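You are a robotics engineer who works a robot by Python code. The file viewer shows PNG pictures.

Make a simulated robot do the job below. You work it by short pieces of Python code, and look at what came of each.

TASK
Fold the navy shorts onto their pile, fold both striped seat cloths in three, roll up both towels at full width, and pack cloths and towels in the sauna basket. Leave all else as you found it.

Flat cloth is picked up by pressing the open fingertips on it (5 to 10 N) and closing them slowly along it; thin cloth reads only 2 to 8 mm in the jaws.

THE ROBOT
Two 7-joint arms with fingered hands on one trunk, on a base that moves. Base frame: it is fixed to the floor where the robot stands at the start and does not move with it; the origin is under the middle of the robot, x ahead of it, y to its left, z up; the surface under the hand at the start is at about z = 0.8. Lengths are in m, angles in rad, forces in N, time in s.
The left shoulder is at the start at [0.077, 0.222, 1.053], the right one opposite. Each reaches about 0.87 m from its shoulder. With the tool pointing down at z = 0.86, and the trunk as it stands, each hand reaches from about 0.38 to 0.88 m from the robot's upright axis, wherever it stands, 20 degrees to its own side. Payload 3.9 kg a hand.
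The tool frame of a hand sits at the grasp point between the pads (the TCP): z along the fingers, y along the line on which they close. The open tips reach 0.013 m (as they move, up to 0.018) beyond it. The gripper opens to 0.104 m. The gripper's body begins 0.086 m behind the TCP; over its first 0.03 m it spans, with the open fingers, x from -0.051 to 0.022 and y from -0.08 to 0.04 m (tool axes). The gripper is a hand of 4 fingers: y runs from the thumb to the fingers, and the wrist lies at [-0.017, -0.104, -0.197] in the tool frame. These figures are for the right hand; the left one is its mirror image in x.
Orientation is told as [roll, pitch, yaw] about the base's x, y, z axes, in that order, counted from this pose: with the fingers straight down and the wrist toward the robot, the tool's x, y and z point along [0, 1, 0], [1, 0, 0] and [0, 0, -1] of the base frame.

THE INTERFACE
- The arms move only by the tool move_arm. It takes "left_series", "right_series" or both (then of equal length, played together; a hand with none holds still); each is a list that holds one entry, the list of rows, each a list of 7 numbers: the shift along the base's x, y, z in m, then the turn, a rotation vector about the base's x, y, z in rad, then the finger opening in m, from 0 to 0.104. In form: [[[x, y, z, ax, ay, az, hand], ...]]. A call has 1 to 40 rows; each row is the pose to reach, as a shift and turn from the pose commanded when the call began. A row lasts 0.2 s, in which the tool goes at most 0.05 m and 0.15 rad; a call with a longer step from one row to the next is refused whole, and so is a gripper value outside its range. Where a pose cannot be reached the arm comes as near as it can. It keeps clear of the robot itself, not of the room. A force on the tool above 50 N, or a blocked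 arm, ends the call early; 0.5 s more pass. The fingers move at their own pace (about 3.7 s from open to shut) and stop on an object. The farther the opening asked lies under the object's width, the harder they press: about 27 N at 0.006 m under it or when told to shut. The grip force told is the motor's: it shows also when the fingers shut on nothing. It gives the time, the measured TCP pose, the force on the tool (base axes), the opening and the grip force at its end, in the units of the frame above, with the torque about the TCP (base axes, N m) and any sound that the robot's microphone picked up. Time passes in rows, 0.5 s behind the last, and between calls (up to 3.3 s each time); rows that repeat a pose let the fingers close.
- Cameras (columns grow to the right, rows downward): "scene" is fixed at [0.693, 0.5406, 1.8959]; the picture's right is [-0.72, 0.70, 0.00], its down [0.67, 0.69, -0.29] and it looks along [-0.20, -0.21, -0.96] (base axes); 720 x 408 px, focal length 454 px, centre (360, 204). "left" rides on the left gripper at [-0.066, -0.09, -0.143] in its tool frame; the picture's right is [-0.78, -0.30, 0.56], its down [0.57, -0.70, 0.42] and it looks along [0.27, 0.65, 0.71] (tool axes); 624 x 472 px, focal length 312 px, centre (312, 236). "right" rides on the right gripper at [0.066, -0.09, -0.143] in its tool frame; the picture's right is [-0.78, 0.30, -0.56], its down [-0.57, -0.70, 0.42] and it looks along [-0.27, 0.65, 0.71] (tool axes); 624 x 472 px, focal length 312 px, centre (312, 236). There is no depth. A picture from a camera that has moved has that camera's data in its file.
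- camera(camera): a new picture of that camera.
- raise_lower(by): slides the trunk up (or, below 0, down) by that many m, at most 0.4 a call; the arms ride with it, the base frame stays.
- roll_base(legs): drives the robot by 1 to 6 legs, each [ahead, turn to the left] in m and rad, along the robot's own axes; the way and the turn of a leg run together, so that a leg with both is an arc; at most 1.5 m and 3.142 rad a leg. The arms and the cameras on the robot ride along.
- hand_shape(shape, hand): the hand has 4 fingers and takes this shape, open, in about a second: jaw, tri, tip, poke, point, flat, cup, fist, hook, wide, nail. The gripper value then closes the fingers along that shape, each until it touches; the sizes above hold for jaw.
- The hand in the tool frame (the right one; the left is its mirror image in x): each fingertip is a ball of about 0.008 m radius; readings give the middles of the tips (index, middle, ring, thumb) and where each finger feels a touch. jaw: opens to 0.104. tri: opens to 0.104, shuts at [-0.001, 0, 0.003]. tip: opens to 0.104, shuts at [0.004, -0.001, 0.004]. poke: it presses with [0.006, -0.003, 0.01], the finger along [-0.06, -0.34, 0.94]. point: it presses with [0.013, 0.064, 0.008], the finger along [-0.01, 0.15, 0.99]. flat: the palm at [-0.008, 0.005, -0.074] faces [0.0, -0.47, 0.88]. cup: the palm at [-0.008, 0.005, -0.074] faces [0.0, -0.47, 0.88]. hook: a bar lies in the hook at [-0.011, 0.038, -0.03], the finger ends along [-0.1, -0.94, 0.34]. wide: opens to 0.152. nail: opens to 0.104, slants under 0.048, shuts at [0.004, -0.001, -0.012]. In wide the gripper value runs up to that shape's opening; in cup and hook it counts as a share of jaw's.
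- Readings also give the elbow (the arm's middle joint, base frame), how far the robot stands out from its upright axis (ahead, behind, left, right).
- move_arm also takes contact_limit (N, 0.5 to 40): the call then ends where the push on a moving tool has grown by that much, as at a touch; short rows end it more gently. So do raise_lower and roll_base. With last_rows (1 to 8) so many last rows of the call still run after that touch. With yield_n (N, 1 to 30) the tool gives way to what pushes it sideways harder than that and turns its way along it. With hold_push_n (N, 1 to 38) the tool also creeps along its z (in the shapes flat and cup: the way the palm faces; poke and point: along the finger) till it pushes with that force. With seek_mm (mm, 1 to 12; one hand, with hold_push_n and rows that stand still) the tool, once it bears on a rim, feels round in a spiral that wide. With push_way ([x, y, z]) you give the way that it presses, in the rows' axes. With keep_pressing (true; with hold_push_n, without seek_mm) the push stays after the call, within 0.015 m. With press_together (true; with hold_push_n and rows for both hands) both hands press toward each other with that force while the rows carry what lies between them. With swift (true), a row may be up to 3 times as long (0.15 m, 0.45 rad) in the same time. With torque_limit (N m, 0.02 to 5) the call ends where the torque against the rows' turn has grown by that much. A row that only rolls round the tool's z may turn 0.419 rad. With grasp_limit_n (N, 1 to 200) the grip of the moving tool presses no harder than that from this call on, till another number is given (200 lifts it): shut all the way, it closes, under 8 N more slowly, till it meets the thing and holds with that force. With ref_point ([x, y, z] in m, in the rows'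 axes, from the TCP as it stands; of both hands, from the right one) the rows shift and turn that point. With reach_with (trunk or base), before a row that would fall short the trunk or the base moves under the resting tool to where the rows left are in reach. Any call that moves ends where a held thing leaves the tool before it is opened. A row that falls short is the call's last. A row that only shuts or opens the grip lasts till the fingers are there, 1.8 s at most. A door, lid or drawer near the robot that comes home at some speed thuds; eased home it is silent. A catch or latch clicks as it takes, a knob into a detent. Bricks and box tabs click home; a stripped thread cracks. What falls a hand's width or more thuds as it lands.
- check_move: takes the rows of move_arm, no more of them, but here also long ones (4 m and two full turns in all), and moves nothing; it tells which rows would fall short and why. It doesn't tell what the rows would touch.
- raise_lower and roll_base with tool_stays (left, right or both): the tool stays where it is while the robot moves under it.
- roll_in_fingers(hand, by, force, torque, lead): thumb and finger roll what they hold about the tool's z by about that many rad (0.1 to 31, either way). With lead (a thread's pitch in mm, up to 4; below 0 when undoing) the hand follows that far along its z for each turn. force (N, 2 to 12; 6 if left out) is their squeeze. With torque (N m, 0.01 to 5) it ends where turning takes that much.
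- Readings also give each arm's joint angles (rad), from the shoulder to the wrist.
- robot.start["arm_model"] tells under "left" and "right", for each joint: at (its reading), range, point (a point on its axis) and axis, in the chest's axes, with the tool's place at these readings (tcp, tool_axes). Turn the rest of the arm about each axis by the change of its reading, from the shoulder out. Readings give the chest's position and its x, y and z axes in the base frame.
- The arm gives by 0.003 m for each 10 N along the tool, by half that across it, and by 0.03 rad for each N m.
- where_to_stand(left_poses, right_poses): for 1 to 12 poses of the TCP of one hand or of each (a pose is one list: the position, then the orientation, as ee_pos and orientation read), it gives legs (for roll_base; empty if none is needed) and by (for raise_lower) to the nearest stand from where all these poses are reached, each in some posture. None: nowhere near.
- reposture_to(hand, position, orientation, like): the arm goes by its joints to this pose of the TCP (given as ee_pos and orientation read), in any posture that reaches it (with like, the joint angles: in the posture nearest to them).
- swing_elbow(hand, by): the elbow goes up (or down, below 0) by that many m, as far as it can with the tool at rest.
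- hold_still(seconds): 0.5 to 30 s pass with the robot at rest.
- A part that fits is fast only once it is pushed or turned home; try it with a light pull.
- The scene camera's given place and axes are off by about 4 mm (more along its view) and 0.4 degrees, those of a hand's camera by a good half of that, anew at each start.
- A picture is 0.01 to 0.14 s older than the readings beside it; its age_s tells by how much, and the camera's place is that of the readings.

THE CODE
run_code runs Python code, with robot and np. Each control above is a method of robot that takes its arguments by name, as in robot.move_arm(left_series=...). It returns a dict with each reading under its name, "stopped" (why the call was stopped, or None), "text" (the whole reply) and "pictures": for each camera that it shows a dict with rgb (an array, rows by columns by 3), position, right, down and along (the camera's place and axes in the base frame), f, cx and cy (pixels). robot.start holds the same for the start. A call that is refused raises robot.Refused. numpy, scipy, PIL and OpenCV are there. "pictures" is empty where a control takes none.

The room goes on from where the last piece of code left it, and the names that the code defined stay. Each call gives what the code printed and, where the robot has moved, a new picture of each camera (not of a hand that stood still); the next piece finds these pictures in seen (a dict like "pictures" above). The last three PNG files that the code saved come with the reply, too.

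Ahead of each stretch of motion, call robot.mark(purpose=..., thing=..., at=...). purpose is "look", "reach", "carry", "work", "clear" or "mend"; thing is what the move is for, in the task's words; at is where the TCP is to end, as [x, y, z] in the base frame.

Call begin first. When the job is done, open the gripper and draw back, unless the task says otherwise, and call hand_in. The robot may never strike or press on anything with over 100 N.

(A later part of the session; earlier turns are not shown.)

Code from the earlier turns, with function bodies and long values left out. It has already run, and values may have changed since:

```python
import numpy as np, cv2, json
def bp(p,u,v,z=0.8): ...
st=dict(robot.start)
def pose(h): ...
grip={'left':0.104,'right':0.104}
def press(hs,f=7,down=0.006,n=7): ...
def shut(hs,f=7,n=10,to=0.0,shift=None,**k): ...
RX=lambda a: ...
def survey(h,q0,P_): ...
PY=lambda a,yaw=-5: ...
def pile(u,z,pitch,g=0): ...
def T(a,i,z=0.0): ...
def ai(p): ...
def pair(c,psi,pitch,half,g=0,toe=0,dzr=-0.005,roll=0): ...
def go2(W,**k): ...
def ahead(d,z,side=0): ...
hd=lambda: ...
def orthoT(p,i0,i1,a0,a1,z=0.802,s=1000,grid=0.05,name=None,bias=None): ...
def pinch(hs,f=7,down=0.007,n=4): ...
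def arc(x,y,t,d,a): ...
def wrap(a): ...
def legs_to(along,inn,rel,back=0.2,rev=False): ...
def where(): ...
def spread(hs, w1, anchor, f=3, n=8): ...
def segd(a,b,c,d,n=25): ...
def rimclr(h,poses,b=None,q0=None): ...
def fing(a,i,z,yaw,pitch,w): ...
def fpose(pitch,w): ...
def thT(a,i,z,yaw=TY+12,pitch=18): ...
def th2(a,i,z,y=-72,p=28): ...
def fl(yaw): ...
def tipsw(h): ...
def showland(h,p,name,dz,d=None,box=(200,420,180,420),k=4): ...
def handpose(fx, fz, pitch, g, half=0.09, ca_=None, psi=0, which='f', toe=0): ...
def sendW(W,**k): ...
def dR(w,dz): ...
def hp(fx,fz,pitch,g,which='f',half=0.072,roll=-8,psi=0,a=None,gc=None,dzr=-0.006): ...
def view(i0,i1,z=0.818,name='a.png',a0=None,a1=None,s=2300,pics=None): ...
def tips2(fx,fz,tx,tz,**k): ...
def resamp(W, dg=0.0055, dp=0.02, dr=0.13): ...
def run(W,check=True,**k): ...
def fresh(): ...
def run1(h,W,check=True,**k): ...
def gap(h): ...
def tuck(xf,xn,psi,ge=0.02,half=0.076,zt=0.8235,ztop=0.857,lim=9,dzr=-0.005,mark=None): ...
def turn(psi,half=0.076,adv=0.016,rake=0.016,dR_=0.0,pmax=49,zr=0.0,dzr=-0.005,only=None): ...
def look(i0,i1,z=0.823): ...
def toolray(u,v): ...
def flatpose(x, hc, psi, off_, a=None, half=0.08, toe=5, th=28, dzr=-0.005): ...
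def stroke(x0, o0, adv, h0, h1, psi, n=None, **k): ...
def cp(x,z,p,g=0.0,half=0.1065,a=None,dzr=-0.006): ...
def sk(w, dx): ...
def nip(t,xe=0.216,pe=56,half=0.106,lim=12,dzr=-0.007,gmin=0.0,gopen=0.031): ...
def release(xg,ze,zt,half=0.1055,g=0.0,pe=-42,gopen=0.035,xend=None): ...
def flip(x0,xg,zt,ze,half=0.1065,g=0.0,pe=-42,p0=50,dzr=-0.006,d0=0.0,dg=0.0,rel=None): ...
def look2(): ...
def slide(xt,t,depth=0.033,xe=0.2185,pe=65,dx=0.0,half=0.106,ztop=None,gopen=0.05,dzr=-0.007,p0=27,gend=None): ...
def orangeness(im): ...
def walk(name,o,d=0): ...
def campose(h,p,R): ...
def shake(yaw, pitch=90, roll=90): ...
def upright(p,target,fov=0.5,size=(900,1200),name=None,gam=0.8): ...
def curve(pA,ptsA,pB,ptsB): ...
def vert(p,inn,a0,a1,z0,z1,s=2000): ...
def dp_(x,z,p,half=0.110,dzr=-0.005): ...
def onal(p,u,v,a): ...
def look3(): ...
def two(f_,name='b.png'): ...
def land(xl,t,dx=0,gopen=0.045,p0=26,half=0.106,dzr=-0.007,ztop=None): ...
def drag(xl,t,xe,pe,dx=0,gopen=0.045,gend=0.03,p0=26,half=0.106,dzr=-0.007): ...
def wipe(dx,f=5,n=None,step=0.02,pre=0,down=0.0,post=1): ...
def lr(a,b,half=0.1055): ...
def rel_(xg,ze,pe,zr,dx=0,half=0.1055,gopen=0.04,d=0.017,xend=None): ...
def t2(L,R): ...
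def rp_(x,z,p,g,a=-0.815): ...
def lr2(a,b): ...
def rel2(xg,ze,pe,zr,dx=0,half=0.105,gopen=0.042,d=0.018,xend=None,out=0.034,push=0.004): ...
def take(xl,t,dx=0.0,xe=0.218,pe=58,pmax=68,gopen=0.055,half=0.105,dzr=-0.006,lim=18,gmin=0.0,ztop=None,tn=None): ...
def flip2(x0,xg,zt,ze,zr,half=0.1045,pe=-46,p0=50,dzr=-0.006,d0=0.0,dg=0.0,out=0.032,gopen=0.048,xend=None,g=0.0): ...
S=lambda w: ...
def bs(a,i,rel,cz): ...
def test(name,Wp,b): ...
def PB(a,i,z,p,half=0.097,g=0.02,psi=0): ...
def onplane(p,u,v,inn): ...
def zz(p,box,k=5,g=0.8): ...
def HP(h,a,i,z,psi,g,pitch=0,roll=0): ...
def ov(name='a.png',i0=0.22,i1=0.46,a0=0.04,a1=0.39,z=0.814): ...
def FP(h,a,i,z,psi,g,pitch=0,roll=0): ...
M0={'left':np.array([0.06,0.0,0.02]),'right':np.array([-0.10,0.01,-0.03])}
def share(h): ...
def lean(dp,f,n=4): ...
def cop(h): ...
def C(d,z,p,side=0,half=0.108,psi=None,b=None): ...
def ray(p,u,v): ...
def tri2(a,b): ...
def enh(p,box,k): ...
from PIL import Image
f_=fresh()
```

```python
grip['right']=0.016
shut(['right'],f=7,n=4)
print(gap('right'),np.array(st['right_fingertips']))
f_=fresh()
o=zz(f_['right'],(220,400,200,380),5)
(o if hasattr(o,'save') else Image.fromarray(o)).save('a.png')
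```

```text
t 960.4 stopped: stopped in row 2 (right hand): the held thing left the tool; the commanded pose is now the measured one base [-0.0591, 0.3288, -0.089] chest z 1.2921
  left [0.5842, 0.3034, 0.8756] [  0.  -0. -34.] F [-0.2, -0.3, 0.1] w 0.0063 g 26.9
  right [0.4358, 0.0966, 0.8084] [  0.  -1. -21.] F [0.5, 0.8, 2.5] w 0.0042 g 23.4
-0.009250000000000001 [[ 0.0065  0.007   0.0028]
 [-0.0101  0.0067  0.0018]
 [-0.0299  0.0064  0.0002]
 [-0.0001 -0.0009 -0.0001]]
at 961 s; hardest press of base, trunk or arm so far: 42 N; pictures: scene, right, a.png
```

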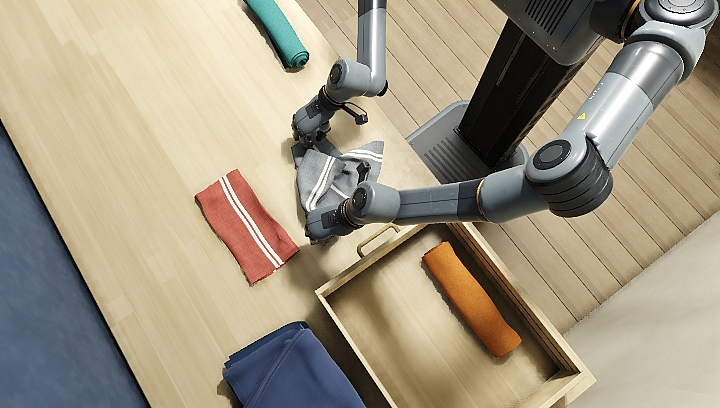

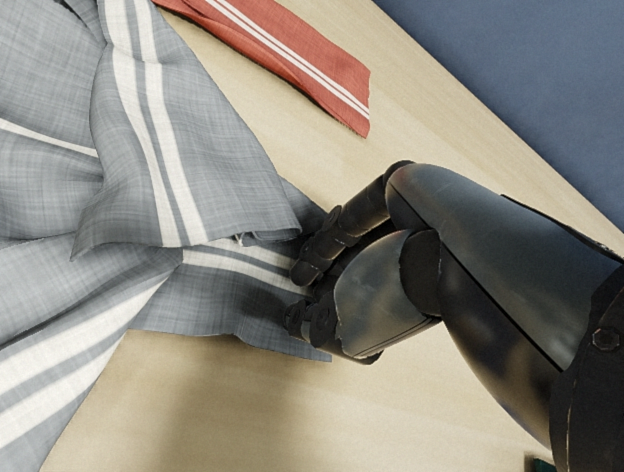

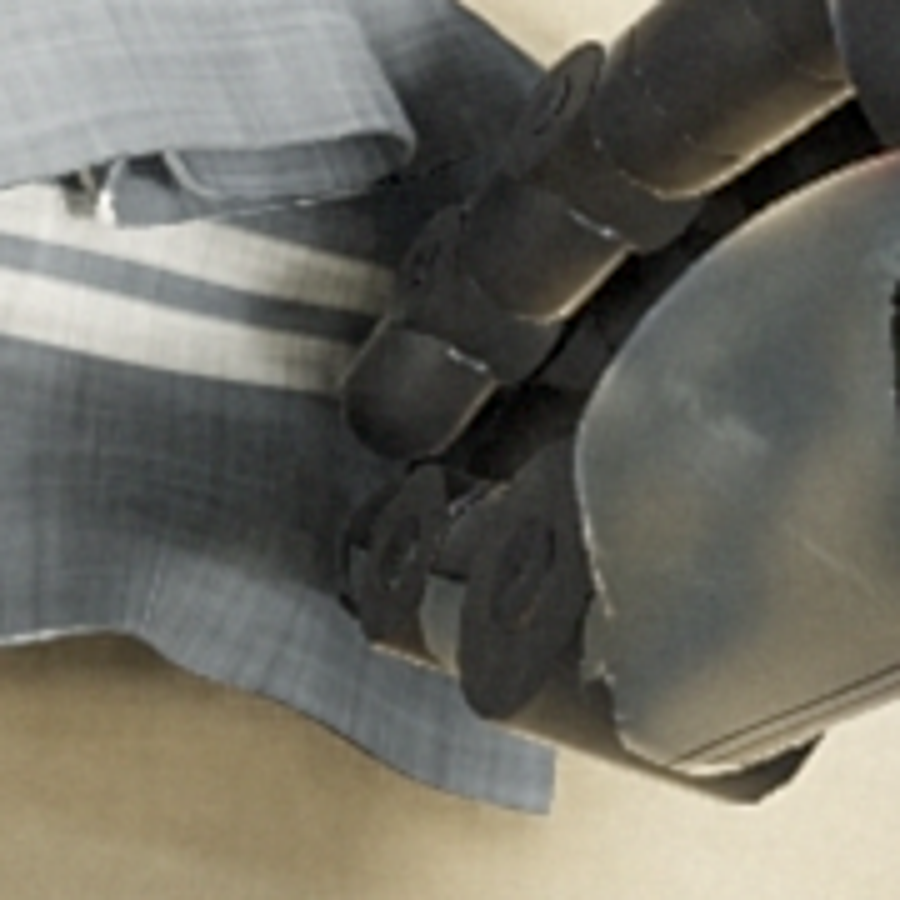

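```python
robot.mark(purpose='mend',thing='grey striped seat cloth (corner)',at=[float(x) for x in T(0.164,0.413,0.822)])
run1('right',[(None,HP('right',0.164,0.414,0.826,-12,0.0,1.8)),(None,HP('right',0.164,0.413,0.829,-12,0.034,1.8))],dg=0.04,grasp_limit_n=200)
print(st['right_gripper_width'],np.array(st['right_fingertips']))
f_=fresh()
showland('right',f_['right'],'a.png',0.80,box=(220,400,200,380),k=5)
```

```text
t 962.8 stopped: None base [-0.0591, 0.3288, -0.089] chest z 1.2921
  left [0.5842, 0.3033, 0.8757] [  0.  -0. -34.] F [-0.3, -0.5, 0.1] w 0.0063 g 26.8
  right [0.4329, 0.098, 0.8216] [ -0.  -2. -21.] F [0.5, 0.4, -0.4] w 0.0321 g 0.0
0.0321 [[ 0.0089  0.0245  0.0039]
 [-0.0114  0.0241  0.0044]
 [-0.0323  0.025  -0.0008]
 [-0.0005 -0.0263  0.0026]]
right [0.168 0.438 0.818]
right [0.148 0.434 0.818]
right [0.127 0.43  0.823]
right [0.169 0.387 0.818]
at 963 s; hardest press of base, trunk or arm so far: 42 N; pictures: scene, right, a.png
```

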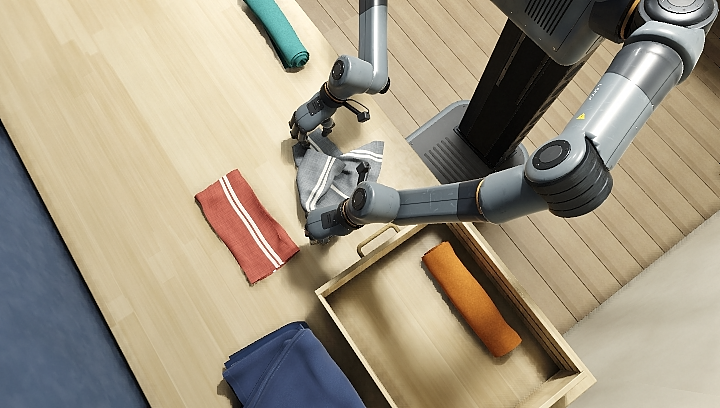

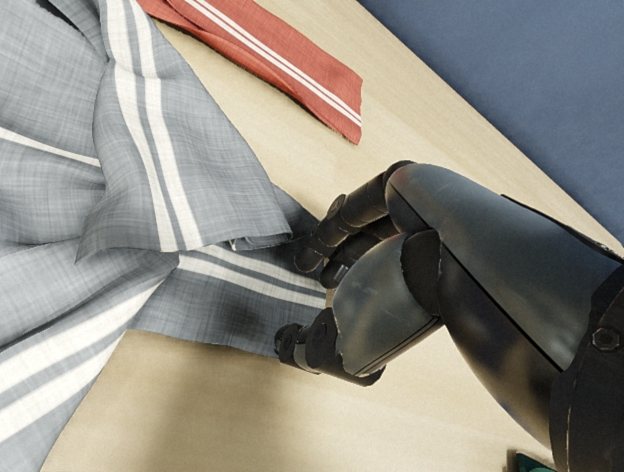

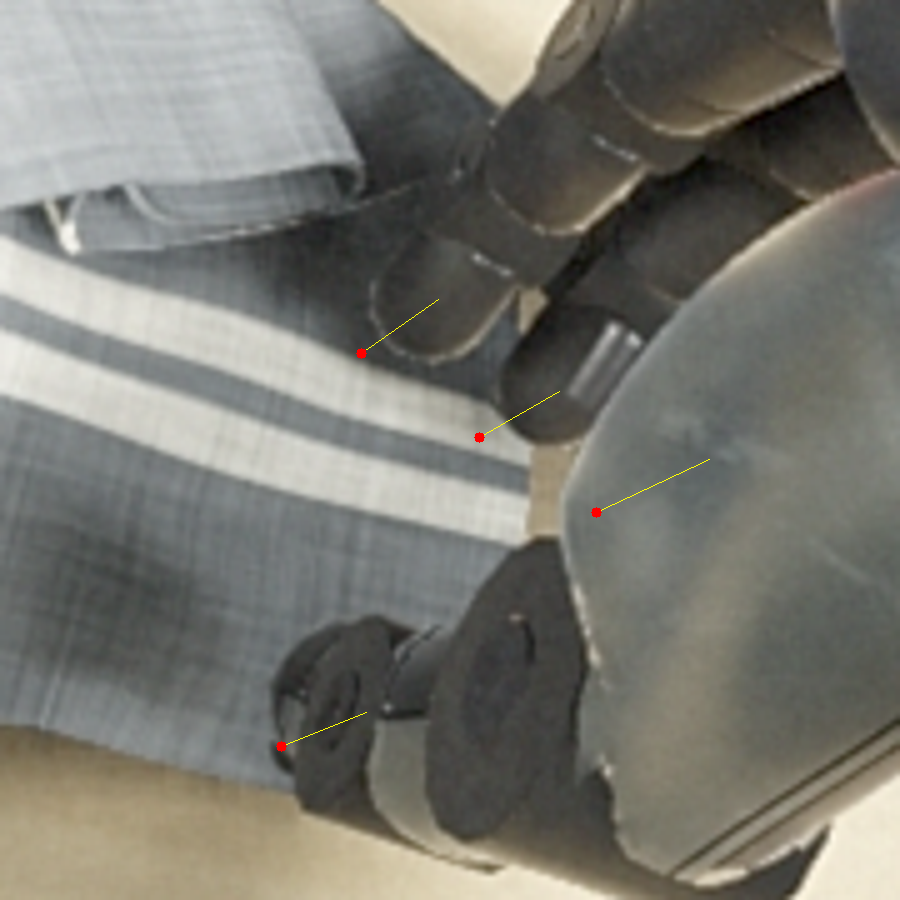

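```python
M0['right']=np.array(st['right_moment']);print(M0)
robot.mark(purpose='reach',thing='grey striped seat cloth (corner)',at=[float(x) for x in T(0.164,0.413,0.809)])
press(['right'],f=8,down=0.009,n=6)
print(share('right'),cop('right'),ai(pose('right')[0]),np.array(st['right_fingertips']))
print([l for l in st['text'].split('\n') if 'touch' in l])
```

```text
{'left': array([0.06, 0.  , 0.02]), 'right': array([-0.06,  0.03, -0.03])}
t 964.2 stopped: None base [-0.0591, 0.3288, -0.09] chest z 1.2923
  left [0.5832, 0.3037, 0.876] [  0.  -0. -34.] F [-0.1, -0.5, 0.2] w 0.0063 g 27.2
  right [0.4333, 0.0984, 0.8107] [  0.  -1. -21.] F [0.1, 0.3, 8.3] w 0.033 g 0.0
F 8.3, centre of press -35 mm ahead of TCP (tips at +-25) -1.3805851393985924 [0.165 0.413 0.811] [[ 0.0089  0.0245  0.0039]
 [-0.0114  0.0241  0.0044]
 [-0.0323  0.025  -0.0008]
 [-0.0001 -0.0245  0.0035]]
[]
at 964 s; hardest press of base, trunk or arm so far: 42 N; pictures: scene, right
```

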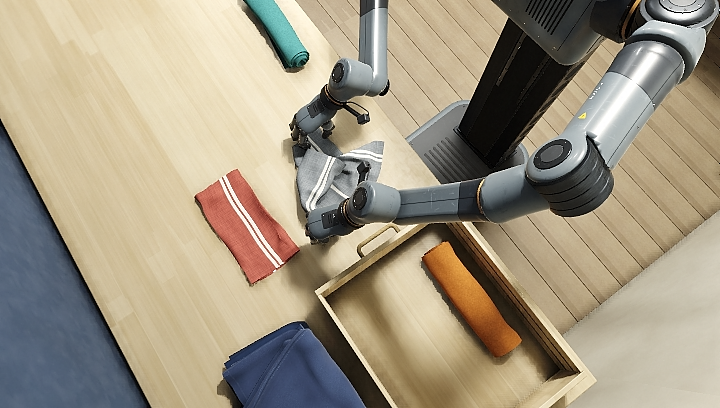

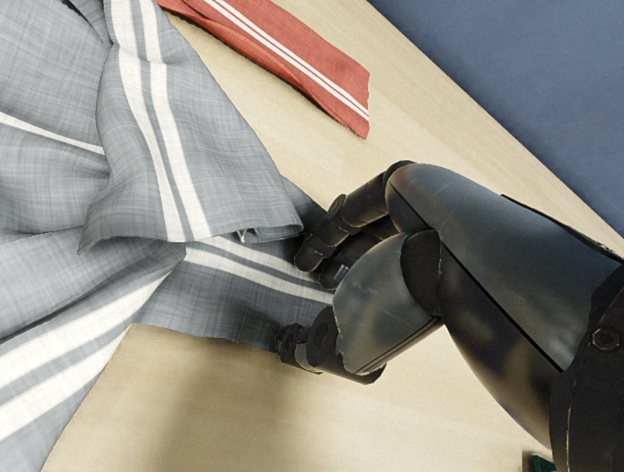

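```python
lean({'right':-2.0},8,n=3)
print(share('right'),cop('right'),ai(pose('right')[0]),np.array(st['right_fingertips']),st['right_gripper_width'],np.rad2deg(st['right_orientation']))
print([l for l in st['text'].split('\n') if 'touch' in l])
```

```text
F 6.6, centre of press -22 mm ahead of TCP (tips at +-25) -0.8735607576415212 [0.164 0.414 0.81 ] [[ 0.0089  0.0245  0.0039]
 [-0.0113  0.0245  0.0041]
 [-0.0323  0.025  -0.0008]
 [ 0.0002 -0.0271  0.0035]] 0.0342 [  0.           0.11459156 -20.79836796]
[]
at 965 s; hardest press of base, trunk or arm so far: 42 N; pictures: scene
```

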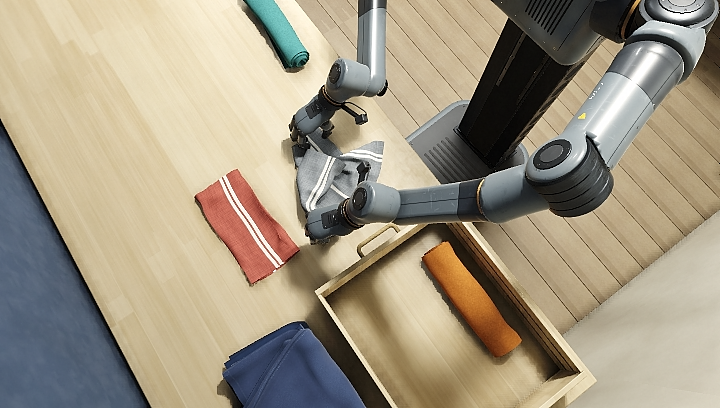

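```python
lean({'right':-1.3},8,n=3)
print(share('right'),cop('right'),ai(pose('right')[0]),np.array(st['right_fingertips']),st['right_gripper_width'],np.rad2deg(st['right_orientation']))
if abs(cop('right'))<0.65:
    shut(['right'],f=7,n=6)
    print(gap('right'),np.array(st['right_fingertips']))
f_=fresh()
o=zz(f_['right'],(220,400,200,380),5)
(o if hasattr(o,'save') else Image.fromarray(o)).save('a.png')
```

```text
F 9.2, centre of press 4 mm ahead of TCP (tips at +-25) 0.17391972121182453 [0.164 0.414 0.81 ] [[ 0.0089  0.0245  0.0039]
 [-0.0109  0.0239  0.0024]
 [-0.0323  0.025  -0.0008]
 [ 0.0011 -0.0256  0.003 ]] 0.0347 [  0.11459156   0.80214091 -20.79836796]
t 968.7 stopped: stopped in row 6 (right hand): the held thing left the tool; the commanded pose is now the measured one base [-0.0591, 0.3288, -0.089] chest z 1.2923
  left [0.5842, 0.3036, 0.8757] [  0.  -0. -34.] F [-0.1, -0.4, 0.2] w 0.0063 g 26.8
  right [0.4356, 0.0982, 0.8097] [  0.   1. -21.] F [0.1, 0.7, 4.7] w 0.0 g 0.1
-0.003000000000000001 [[ 0.0068  0.0081  0.0037]
 [-0.0108  0.0061  0.0034]
 [-0.0301  0.0023  0.0003]
 [ 0.     -0.0069  0.003 ]]
at 970 s; hardest press of base, trunk or arm so far: 42 N; pictures: scene, right, a.png
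```

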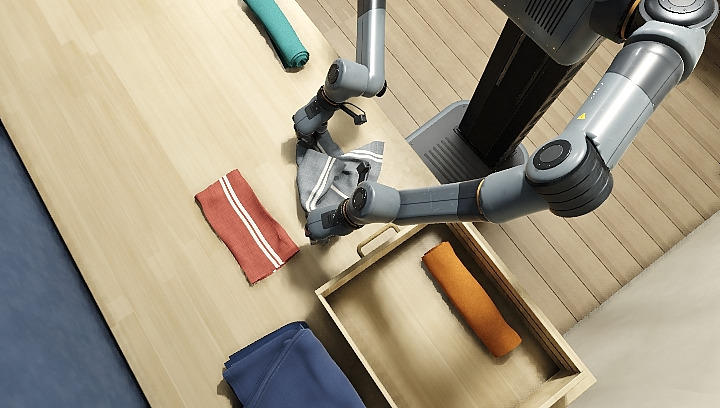

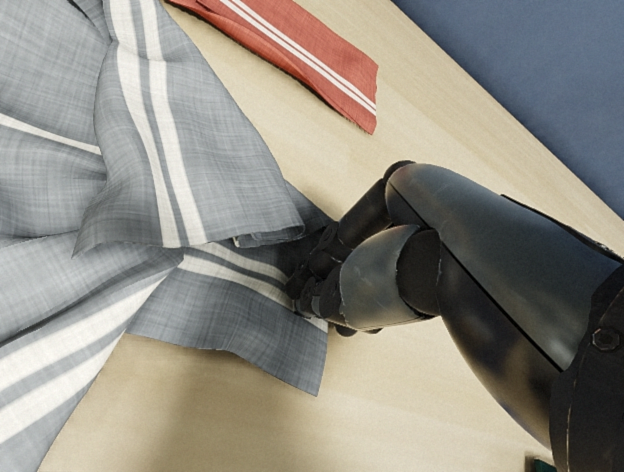

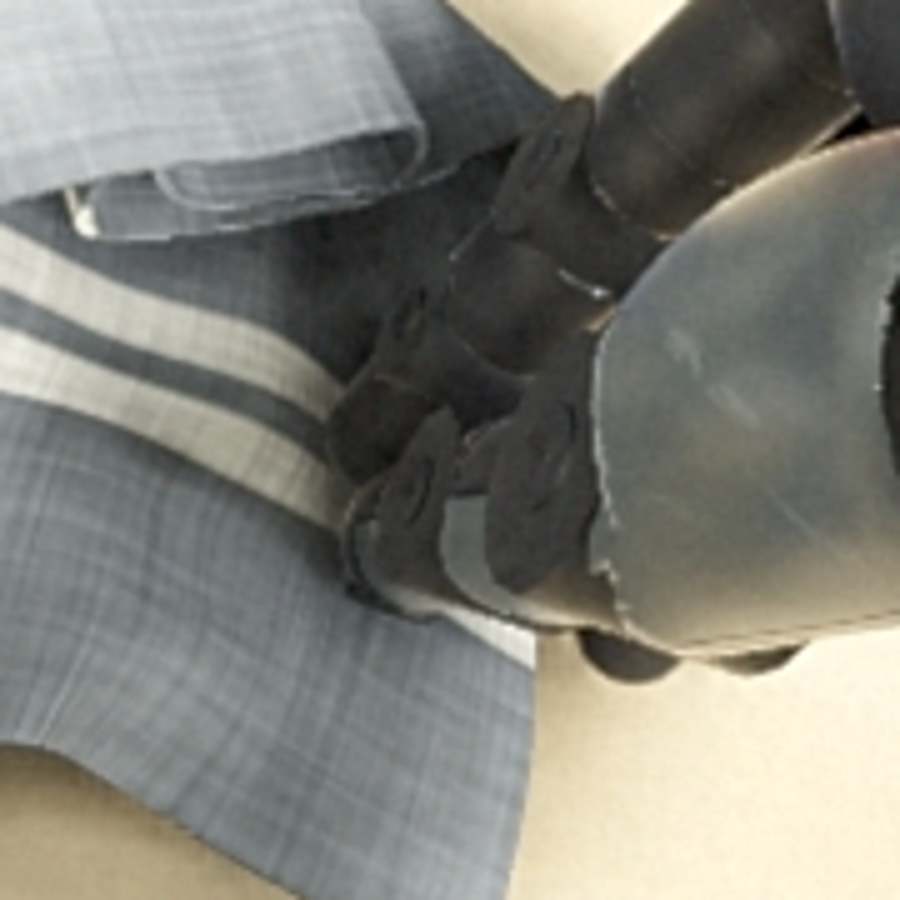

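```python
p=f_['right']
for uv in [(318,396),(326,345),(327,333),(270,377),(229,348),(125,334),(329,222)]:
    print(uv,ai(bp(p,*uv,0.801)))
```

```text
(318, 396) [0.146 0.369 0.801]
(326, 345) [0.145 0.396 0.801]
(327, 333) [0.145 0.403 0.801]
(270, 377) [0.176 0.371 0.801]
(229, 348) [0.2   0.379 0.801]
(125, 334) [0.245 0.373 0.801]
(329, 222) [0.154 0.481 0.801]
at 970 s; hardest press of base, trunk or arm so far: 42 N; pictures: none, as the robot has not moved
```

```python
robot.mark(purpose='mend',thing='grey striped seat cloth (corner)',at=[float(x) for x in T(0.171,0.408,0.81)])
run1('right',[(None,HP('right',0.166,0.413,0.827,-10,0.0,1.0)),(None,HP('right',0.171,0.408,0.827,-8,0.034,2.5))],dg=0.04)
print(st['right_gripper_width'],np.array(st['right_fingertips']),np.rad2deg(st['right_orientation']))
f_=fresh()
showland('right',f_['right'],'a.png',0.80,box=(220,400,200,400),k=5)
```

```text
t 971.5 stopped: None base [-0.059, 0.3288, -0.089] chest z 1.2921
  left [0.5844, 0.3035, 0.8755] [  0.  -0. -34.] F [-0.1, -0.3, 0.1] w 0.0063 g 27.0
  right [0.4293, 0.1048, 0.8192] [  0.  -2. -17.] F [0.7, 0.3, -0.2] w 0.0317 g 0.1
0.0317 [[ 0.0096  0.0242  0.0042]
 [-0.0113  0.025   0.0036]
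 [-0.0321  0.0245  0.0013]
 [ 0.0004 -0.0261  0.003 ]] [  0.11459156  -2.29183118 -17.18873385]
right [0.177 0.433 0.816]
right [0.156 0.431 0.817]
right [0.135 0.428 0.819]
right [0.175 0.382 0.815]
at 972 s; hardest press of base, trunk or arm so far: 42 N; pictures: scene, right, a.png
```

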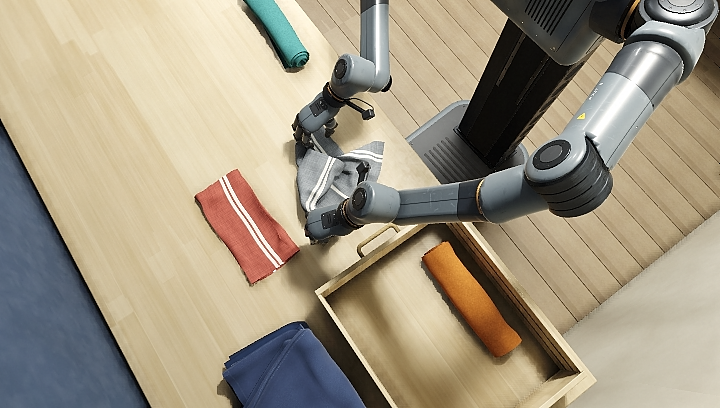

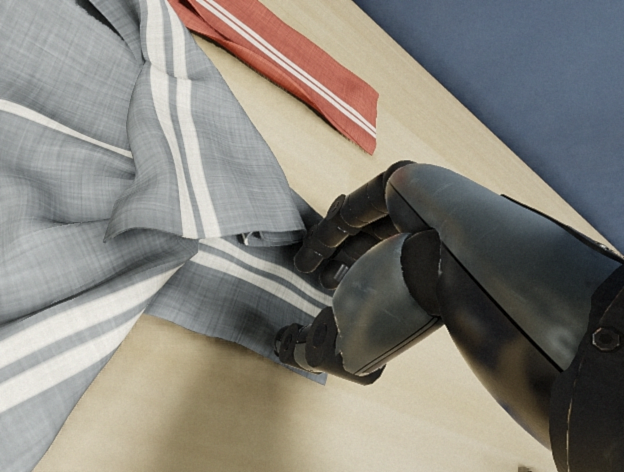

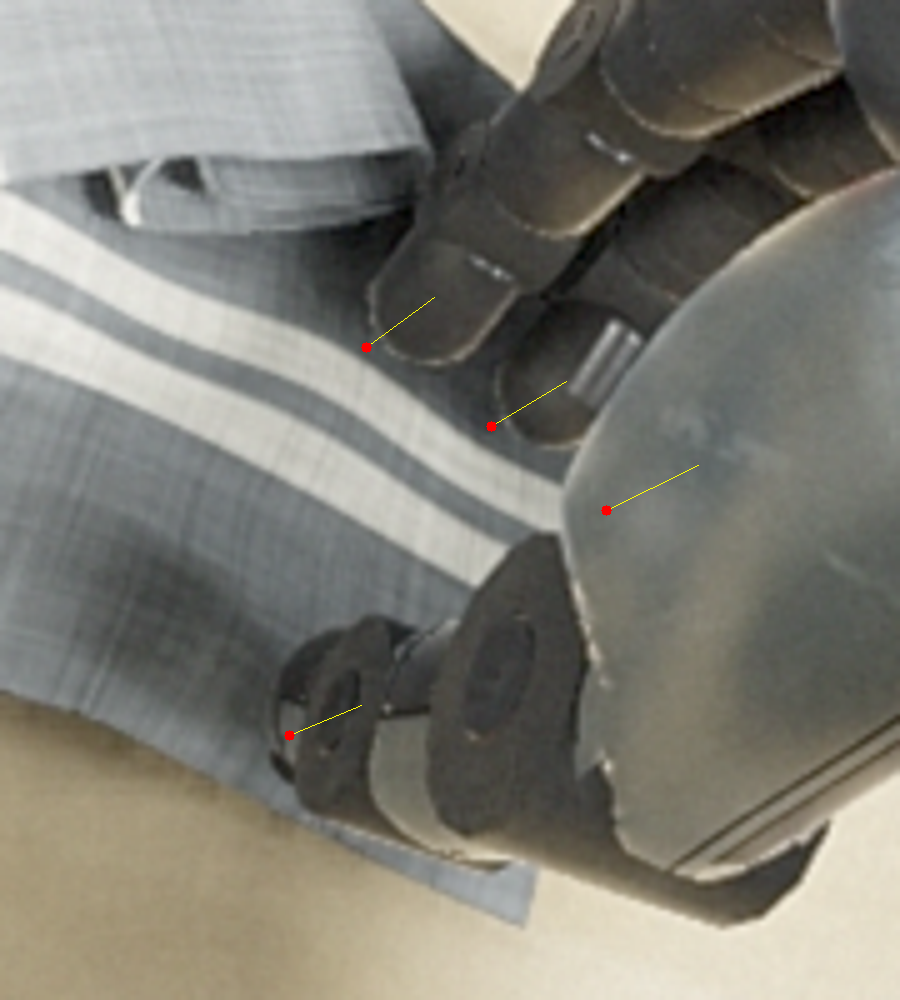

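```python
M0['right']=np.array(st['right_moment'])
press(['right'],f=9,down=0.009,n=6)
print(share('right'),cop('right'),ai(pose('right')[0]),np.array(st['right_fingertips']))
shut(['right'],f=9,n=5)
print(gap('right'),np.array(st['right_fingertips']))
print([l for l in st['text'].split('\n') if 'touch' in l])
f_=fresh()
o=zz(f_['right'],(220,400,200,400),5)
(o if hasattr(o,'save') else Image.fromarray(o)).save('a.png')
```

```text
t 972.9 stopped: None base [-0.0591, 0.3288, -0.09] chest z 1.2922
  left [0.5834, 0.3038, 0.8759] [  0.  -0. -34.] F [-0.3, -0.4, 0.3] w 0.0063 g 27.1
  right [0.4293, 0.1048, 0.8106] [  0.  -2. -17.] F [-1.9, -0.1, 8.7] w 0.0347 g 0.1
F 8.7, centre of press -24 mm ahead of TCP (tips at +-25) -0.9734687397547934 [0.171 0.408 0.811] [[ 0.0096  0.0242  0.0042]
 [-0.0113  0.025   0.0036]
 [-0.0327  0.0246  0.001 ]
 [ 0.0004 -0.0261  0.003 ]]
t 975.9 stopped: stopped in row 7 (right hand): the held thing left the tool; the commanded pose is now the measured one base [-0.059, 0.3288, -0.089] chest z 1.2922
  left [0.5841, 0.3035, 0.8759] [  0.  -0. -34.] F [-0.4, -0.7, 0.0] w 0.0063 g 27.1
  right [0.4319, 0.1045, 0.8095] [  0.  -3. -17.] F [1.0, 0.1, 5.8] w 0.0 g 0.1
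-0.0074 [[ 0.0076  0.0077  0.0049]
 [-0.0114  0.0059  0.0043]
 [-0.0302  0.002   0.001 ]
 [ 0.0005 -0.0028  0.0012]]
[]
at 977 s; hardest press of base, trunk or arm so far: 42 N; pictures: scene, right, a.png
```

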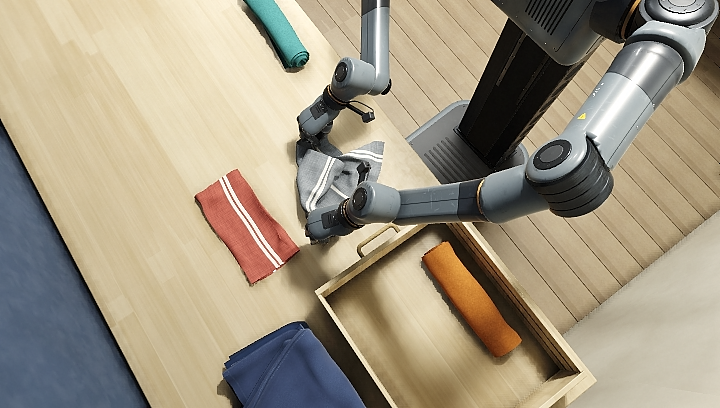

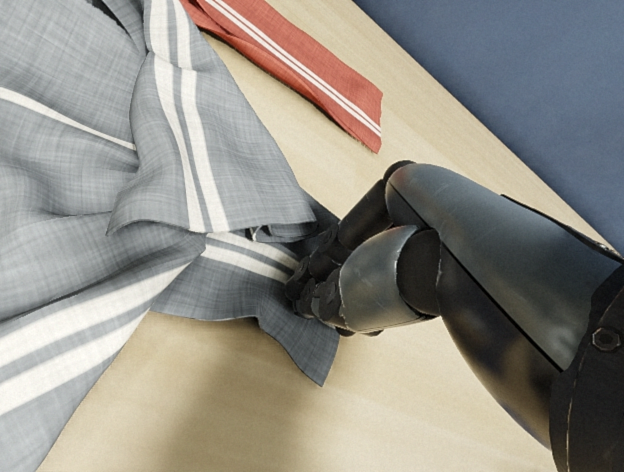

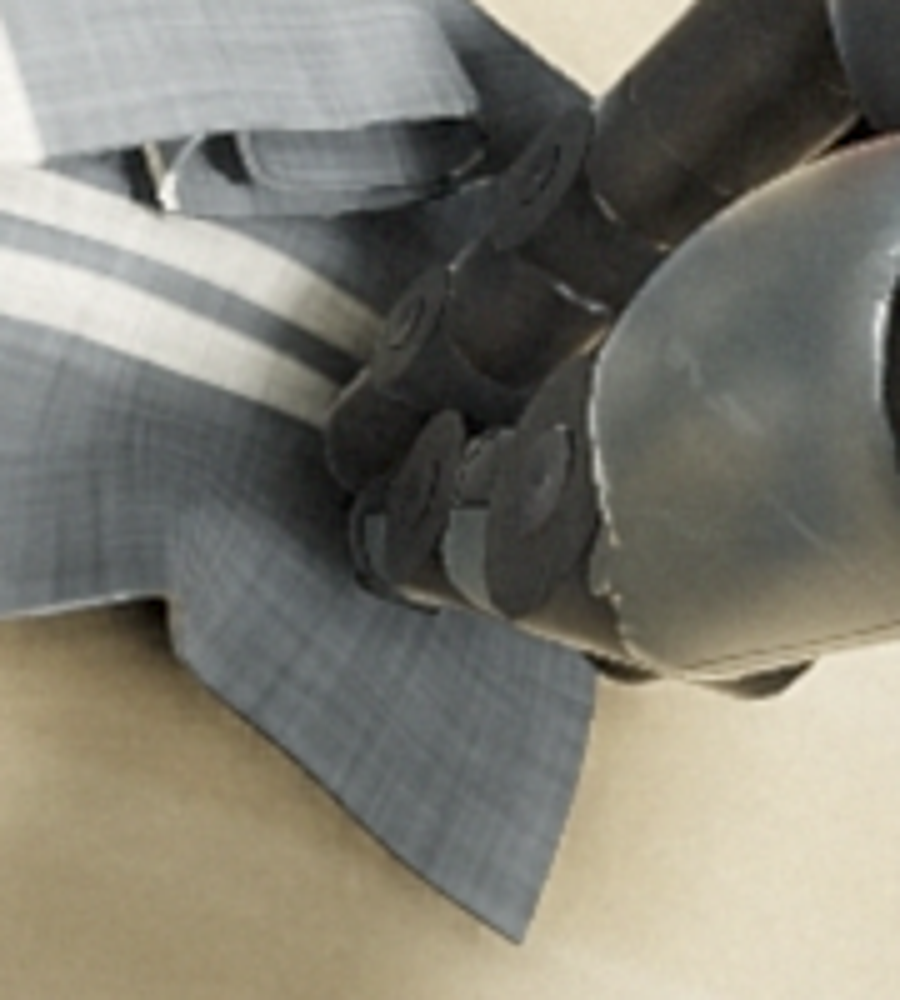

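```python
shut(['right'],f=7,n=1)
print(gap('right'),np.array(st['right_fingertips']))
run1('right',[(None,HP('right',0.171,0.409,0.832,-8,0.0,2.5))])
print(gap('right'),np.array(st['right_fingertips']))
f_=fresh()
o=zz(f_['right'],(220,400,200,400),5)
(o if hasattr(o,'save') else Image.fromarray(o)).save('a.png')
```

```text
t 977.4 stopped: None base [-0.0591, 0.3288, -0.089] chest z 1.2923
  left [0.5839, 0.3038, 0.8761] [  0.  -0. -34.] F [-0.5, -0.3, 0.4] w 0.0063 g 27.0
  right [0.4325, 0.1053, 0.8092] [  0.  -3. -17.] F [0.3, 1.1, 7.1] w 0.0 g 26.9
-0.012950000000000001 [[ 0.007   0.0041  0.0038]
 [-0.011   0.0034  0.0046]
 [-0.0294  0.0002  0.0011]
 [-0.0021 -0.0003  0.0034]]
t 978.2 stopped: None base [-0.059, 0.3288, -0.09] chest z 1.2922
  left [0.5842, 0.3034, 0.8759] [  0.  -0. -34.] F [-0.2, -0.3, 0.2] w 0.0063 g 26.7
  right [0.4296, 0.1042, 0.8222] [  0.  -2. -17.] F [0.6, 0.7, -0.2] w 0.0 g 26.5
-0.011450000000000002 [[ 0.0069  0.0044  0.0055]
 [-0.0115  0.0041  0.0043]
 [-0.0285  0.0014 -0.0003]
 [-0.0007 -0.0013  0.0027]]
at 979 s; hardest press of base, trunk or arm so far: 42 N; pictures: scene, right, a.png
```

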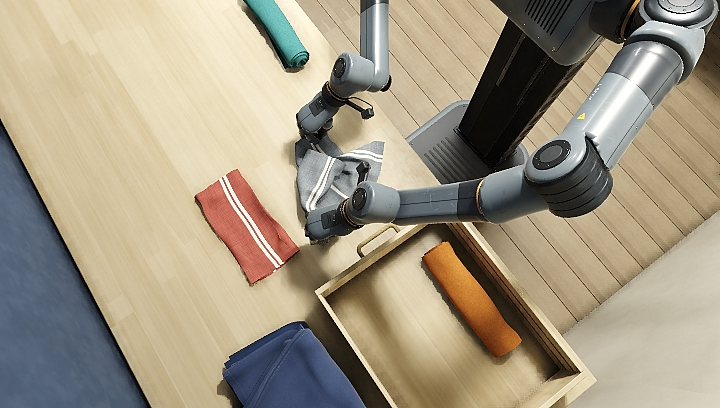

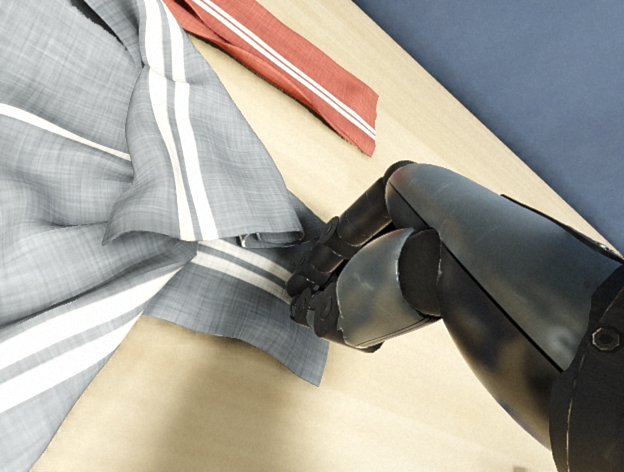

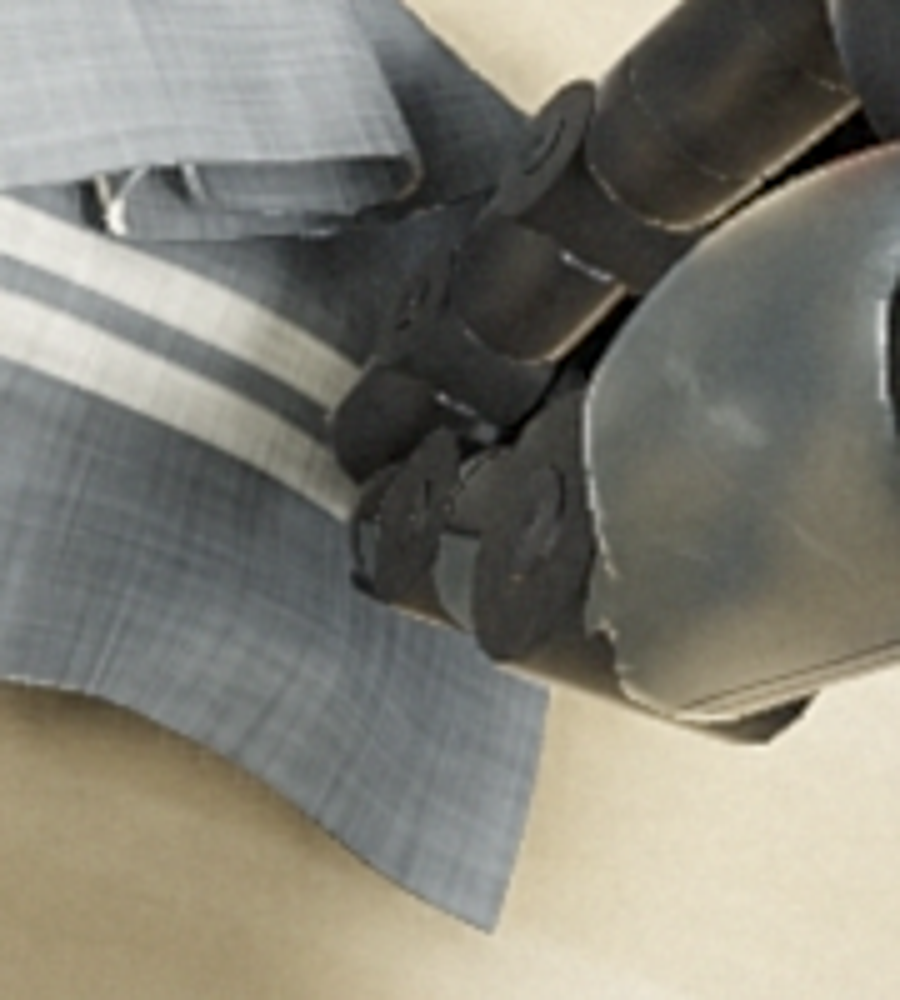

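```python
im=orthoT(f_['right'],0.30,0.56,0.08,0.34,z=0.801,s=3500,grid=0.02)
Image.fromarray(((im/255.)**0.75*255).astype(np.uint8)).save('a.png')
im=orthoT(f_['scene'],0.20,0.66,0.0,0.50,z=0.808,s=2000,grid=0.05)
Image.fromarray(im).save('b.png')
```

```text
at 979 s; hardest press of base, trunk or arm so far: 42 N; pictures: a.png, b.png
```

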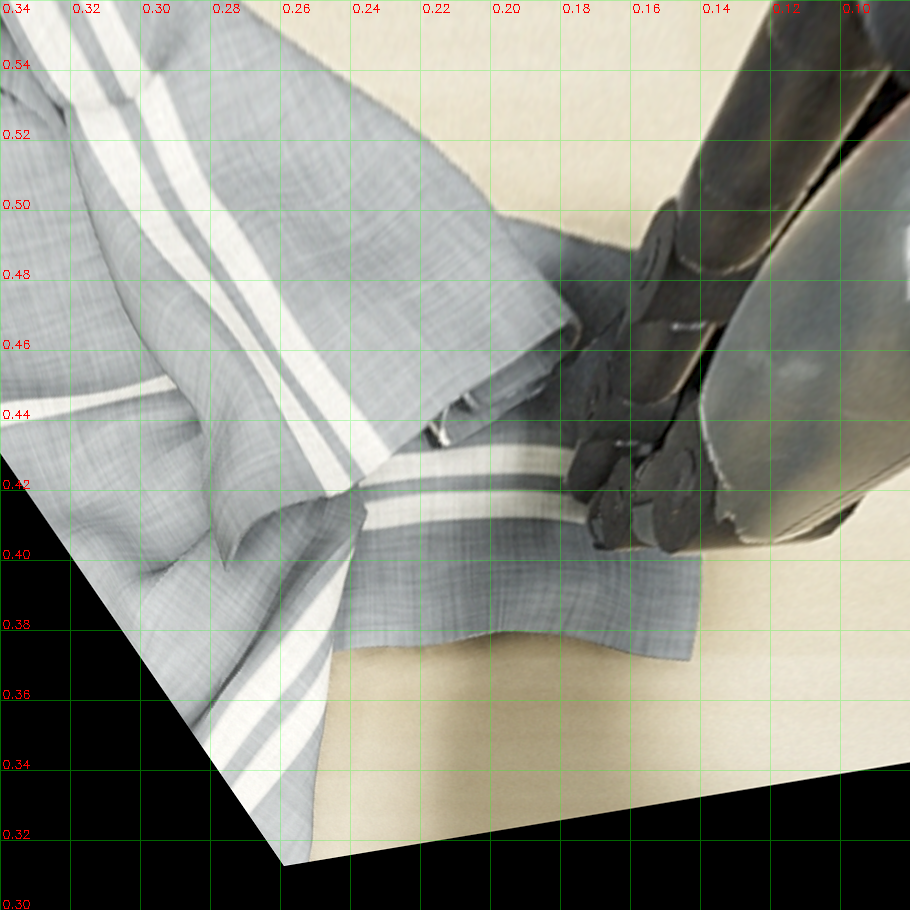

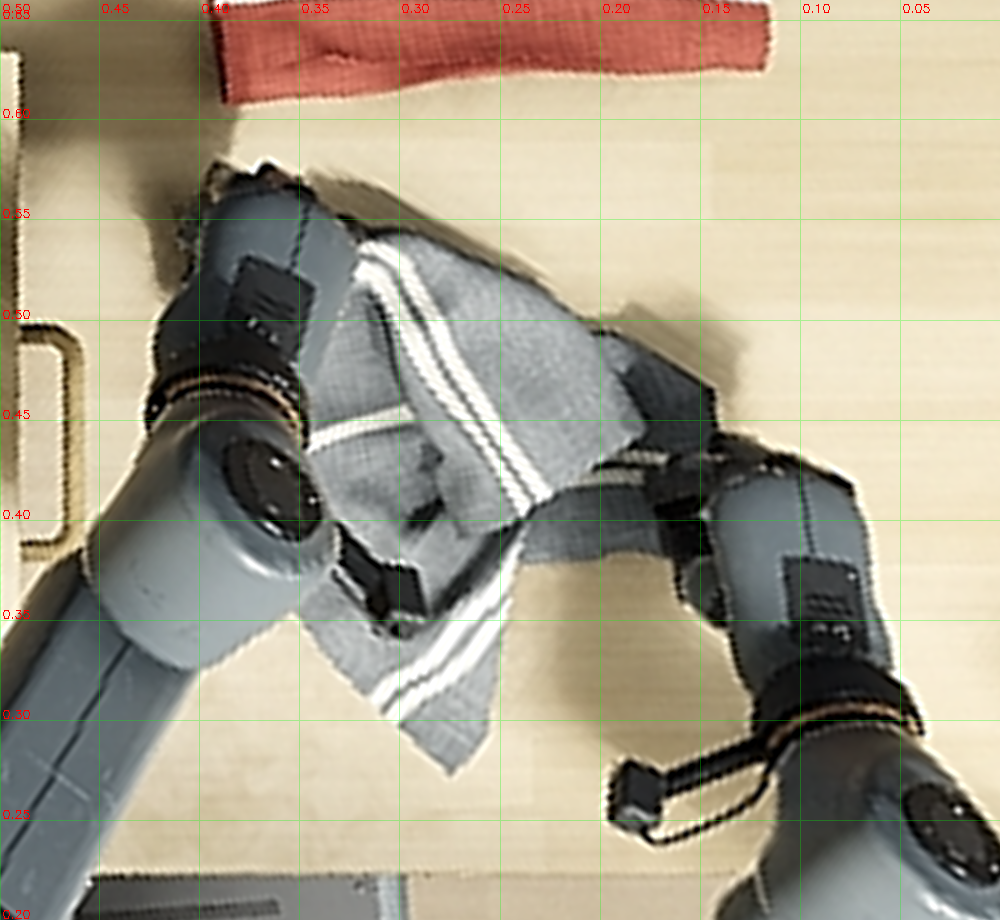

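```python
robot.mark(purpose='mend',thing='grey striped seat cloth (corner)',at=[float(x) for x in T(0.166,0.414,0.81)])
run1('right',[(None,HP('right',0.168,0.411,0.823,-8,0.0,1.5)),(None,HP('right',0.166,0.415,0.822,-6,0.050,1.0))],dg=0.06)
print(st['right_gripper_width'],np.array(st['right_fingertips']),np.rad2deg(st['right_orientation']))
f_=fresh()
showland('right',f_['right'],'a.png',0.80,box=(200,400,180,400),k=5)
```

```text
t 980.3 stopped: None base [-0.059, 0.3288, -0.089] chest z 1.2922
  left [0.5844, 0.3034, 0.8756] [  0.  -0. -34.] F [-0.3, -0.4, 0.2] w 0.0063 g 27.2
  right [0.4367, 0.0991, 0.8158] [ -0.  -1. -15.] F [0.2, 0.5, -0.4] w 0.0296 g 0.0
0.0296 [[ 0.0096  0.0272  0.0049]
 [-0.0119  0.0256  0.0039]
 [-0.0323  0.027   0.0006]
 [-0.0014 -0.0293  0.0029]] [ -0.22918312  -0.91673247 -15.06879001]
right [0.173 0.444 0.811]
right [0.151 0.44  0.812]
right [0.131 0.439 0.816]
right [0.168 0.387 0.812]
at 981 s; hardest press of base, trunk or arm so far: 42 N; pictures: scene, right, a.png
```

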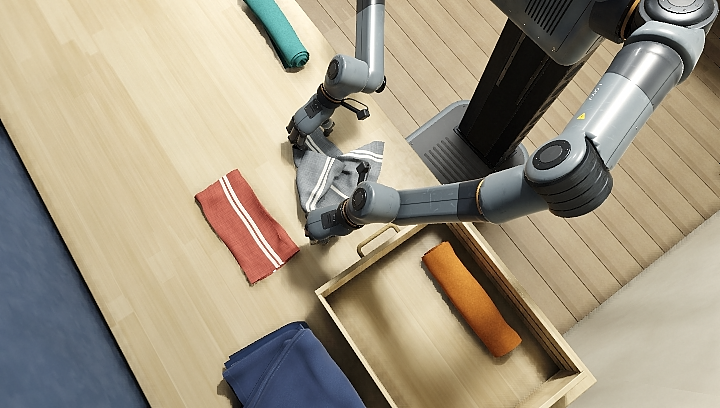

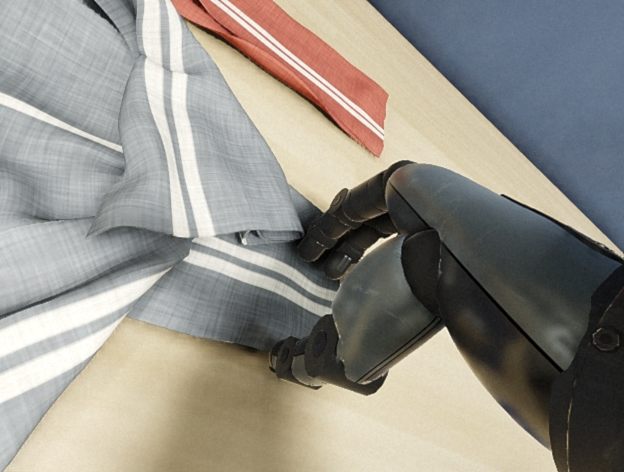

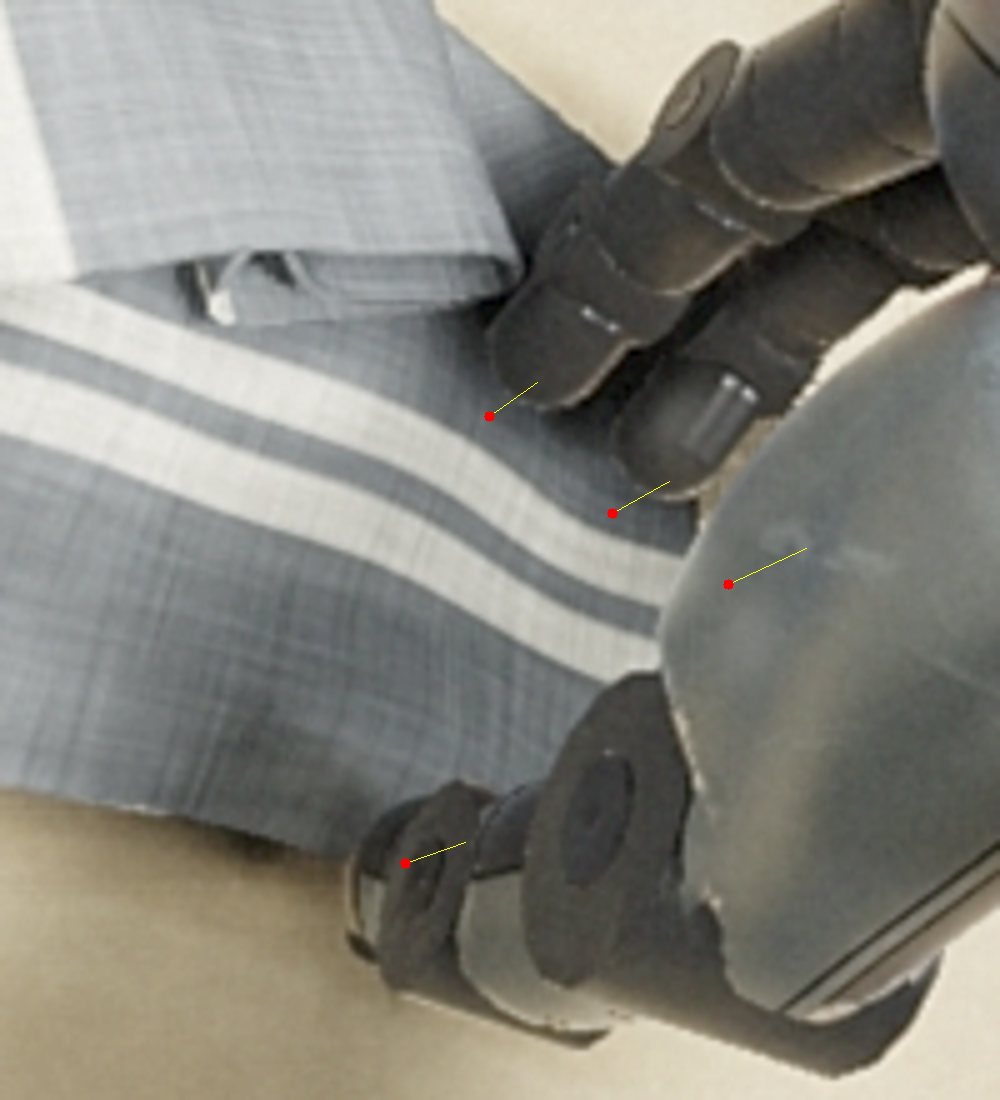

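```python
p=f_['right']
for uv in [(269,351),(240,342),(200,338),(130,320),(338,285)]:
    print(uv,ai(bp(p,*uv,0.801)))
r=robot.camera(camera='right');print([k for k in r.keys()][:40]);print(r.get('right_fingertips'),r.get('right_gripper_width'))
im=orthoT(f_['right'],0.33,0.50,0.10,0.27,z=0.801,s=5000,grid=0.01)
Image.fromarray(((im/255.)**0.75*255).astype(np.uint8)).save('a.png')
```

```text
(269, 351) [0.175 0.385 0.801]
(240, 342) [0.192 0.383 0.801]
(200, 338) [0.211 0.377 0.801]
(130, 320) [0.242 0.373 0.801]
(338, 285) [0.14  0.444 0.801]
['stopped', 'text', 'taken', 'pictures']
None None
at 981 s; hardest press of base, trunk or arm so far: 42 N; pictures: a.png
```

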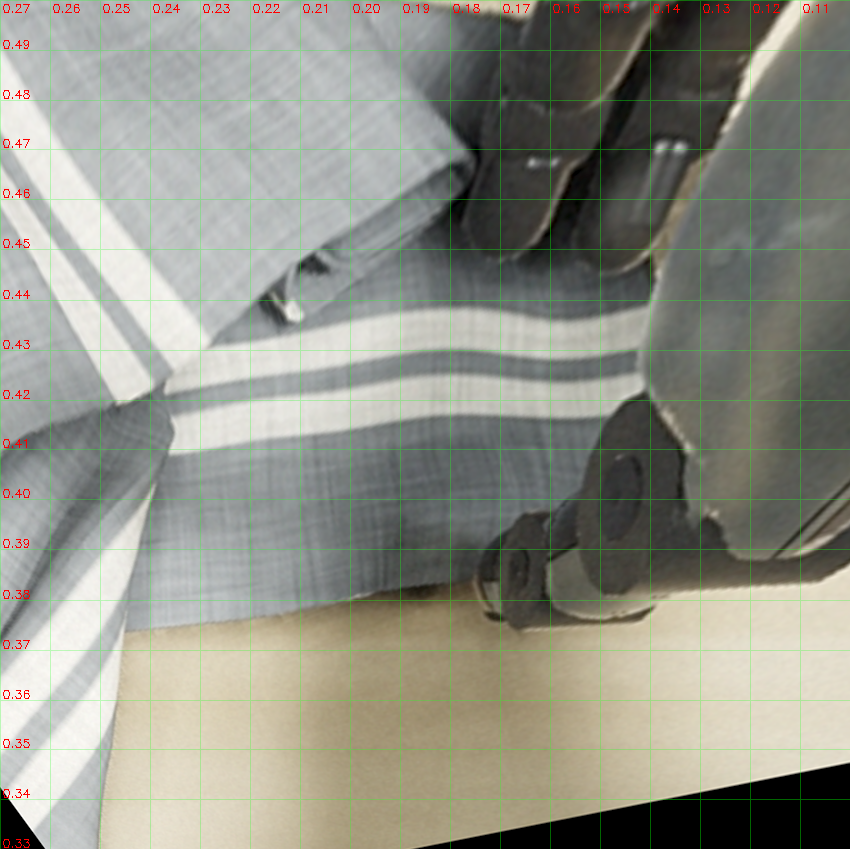

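```python
run1('right',[(None,HP('right',0.166,0.416,0.828,-6,0.050,1.0)),(None,HP('right',0.165,0.425,0.827,-6,0.050,1.0))])
M0['right']=np.array(st['right_moment'])
print(st['right_gripper_width'],np.array(st['right_fingertips']))
f_=fresh()
showland('right',f_['right'],'a.png',0.80,box=(200,400,180,400),k=5)
```

```text
t 981.1 stopped: None base [-0.059, 0.3288, -0.089] chest z 1.2923
  left [0.5846, 0.3036, 0.875] [  0.   0. -34.] F [-0.2, -0.4, 0.3] w 0.0063 g 27.2
  right [0.4451, 0.0972, 0.8206] [  0.  -1. -15.] F [0.5, 0.4, -0.6] w 0.0504 g 0.1
0.0504 [[ 0.0095  0.0307  0.0042]
 [-0.0113  0.0328  0.0031]
 [-0.0317  0.0331  0.0009]
 [-0.0004 -0.0343  0.0032]]
right [0.172 0.456 0.817]
right [0.151 0.456 0.818]
right [0.13  0.454 0.82 ]
right [0.169 0.391 0.817]
at 981 s; hardest press of base, trunk or arm so far: 42 N; pictures: scene, right, a.png
```

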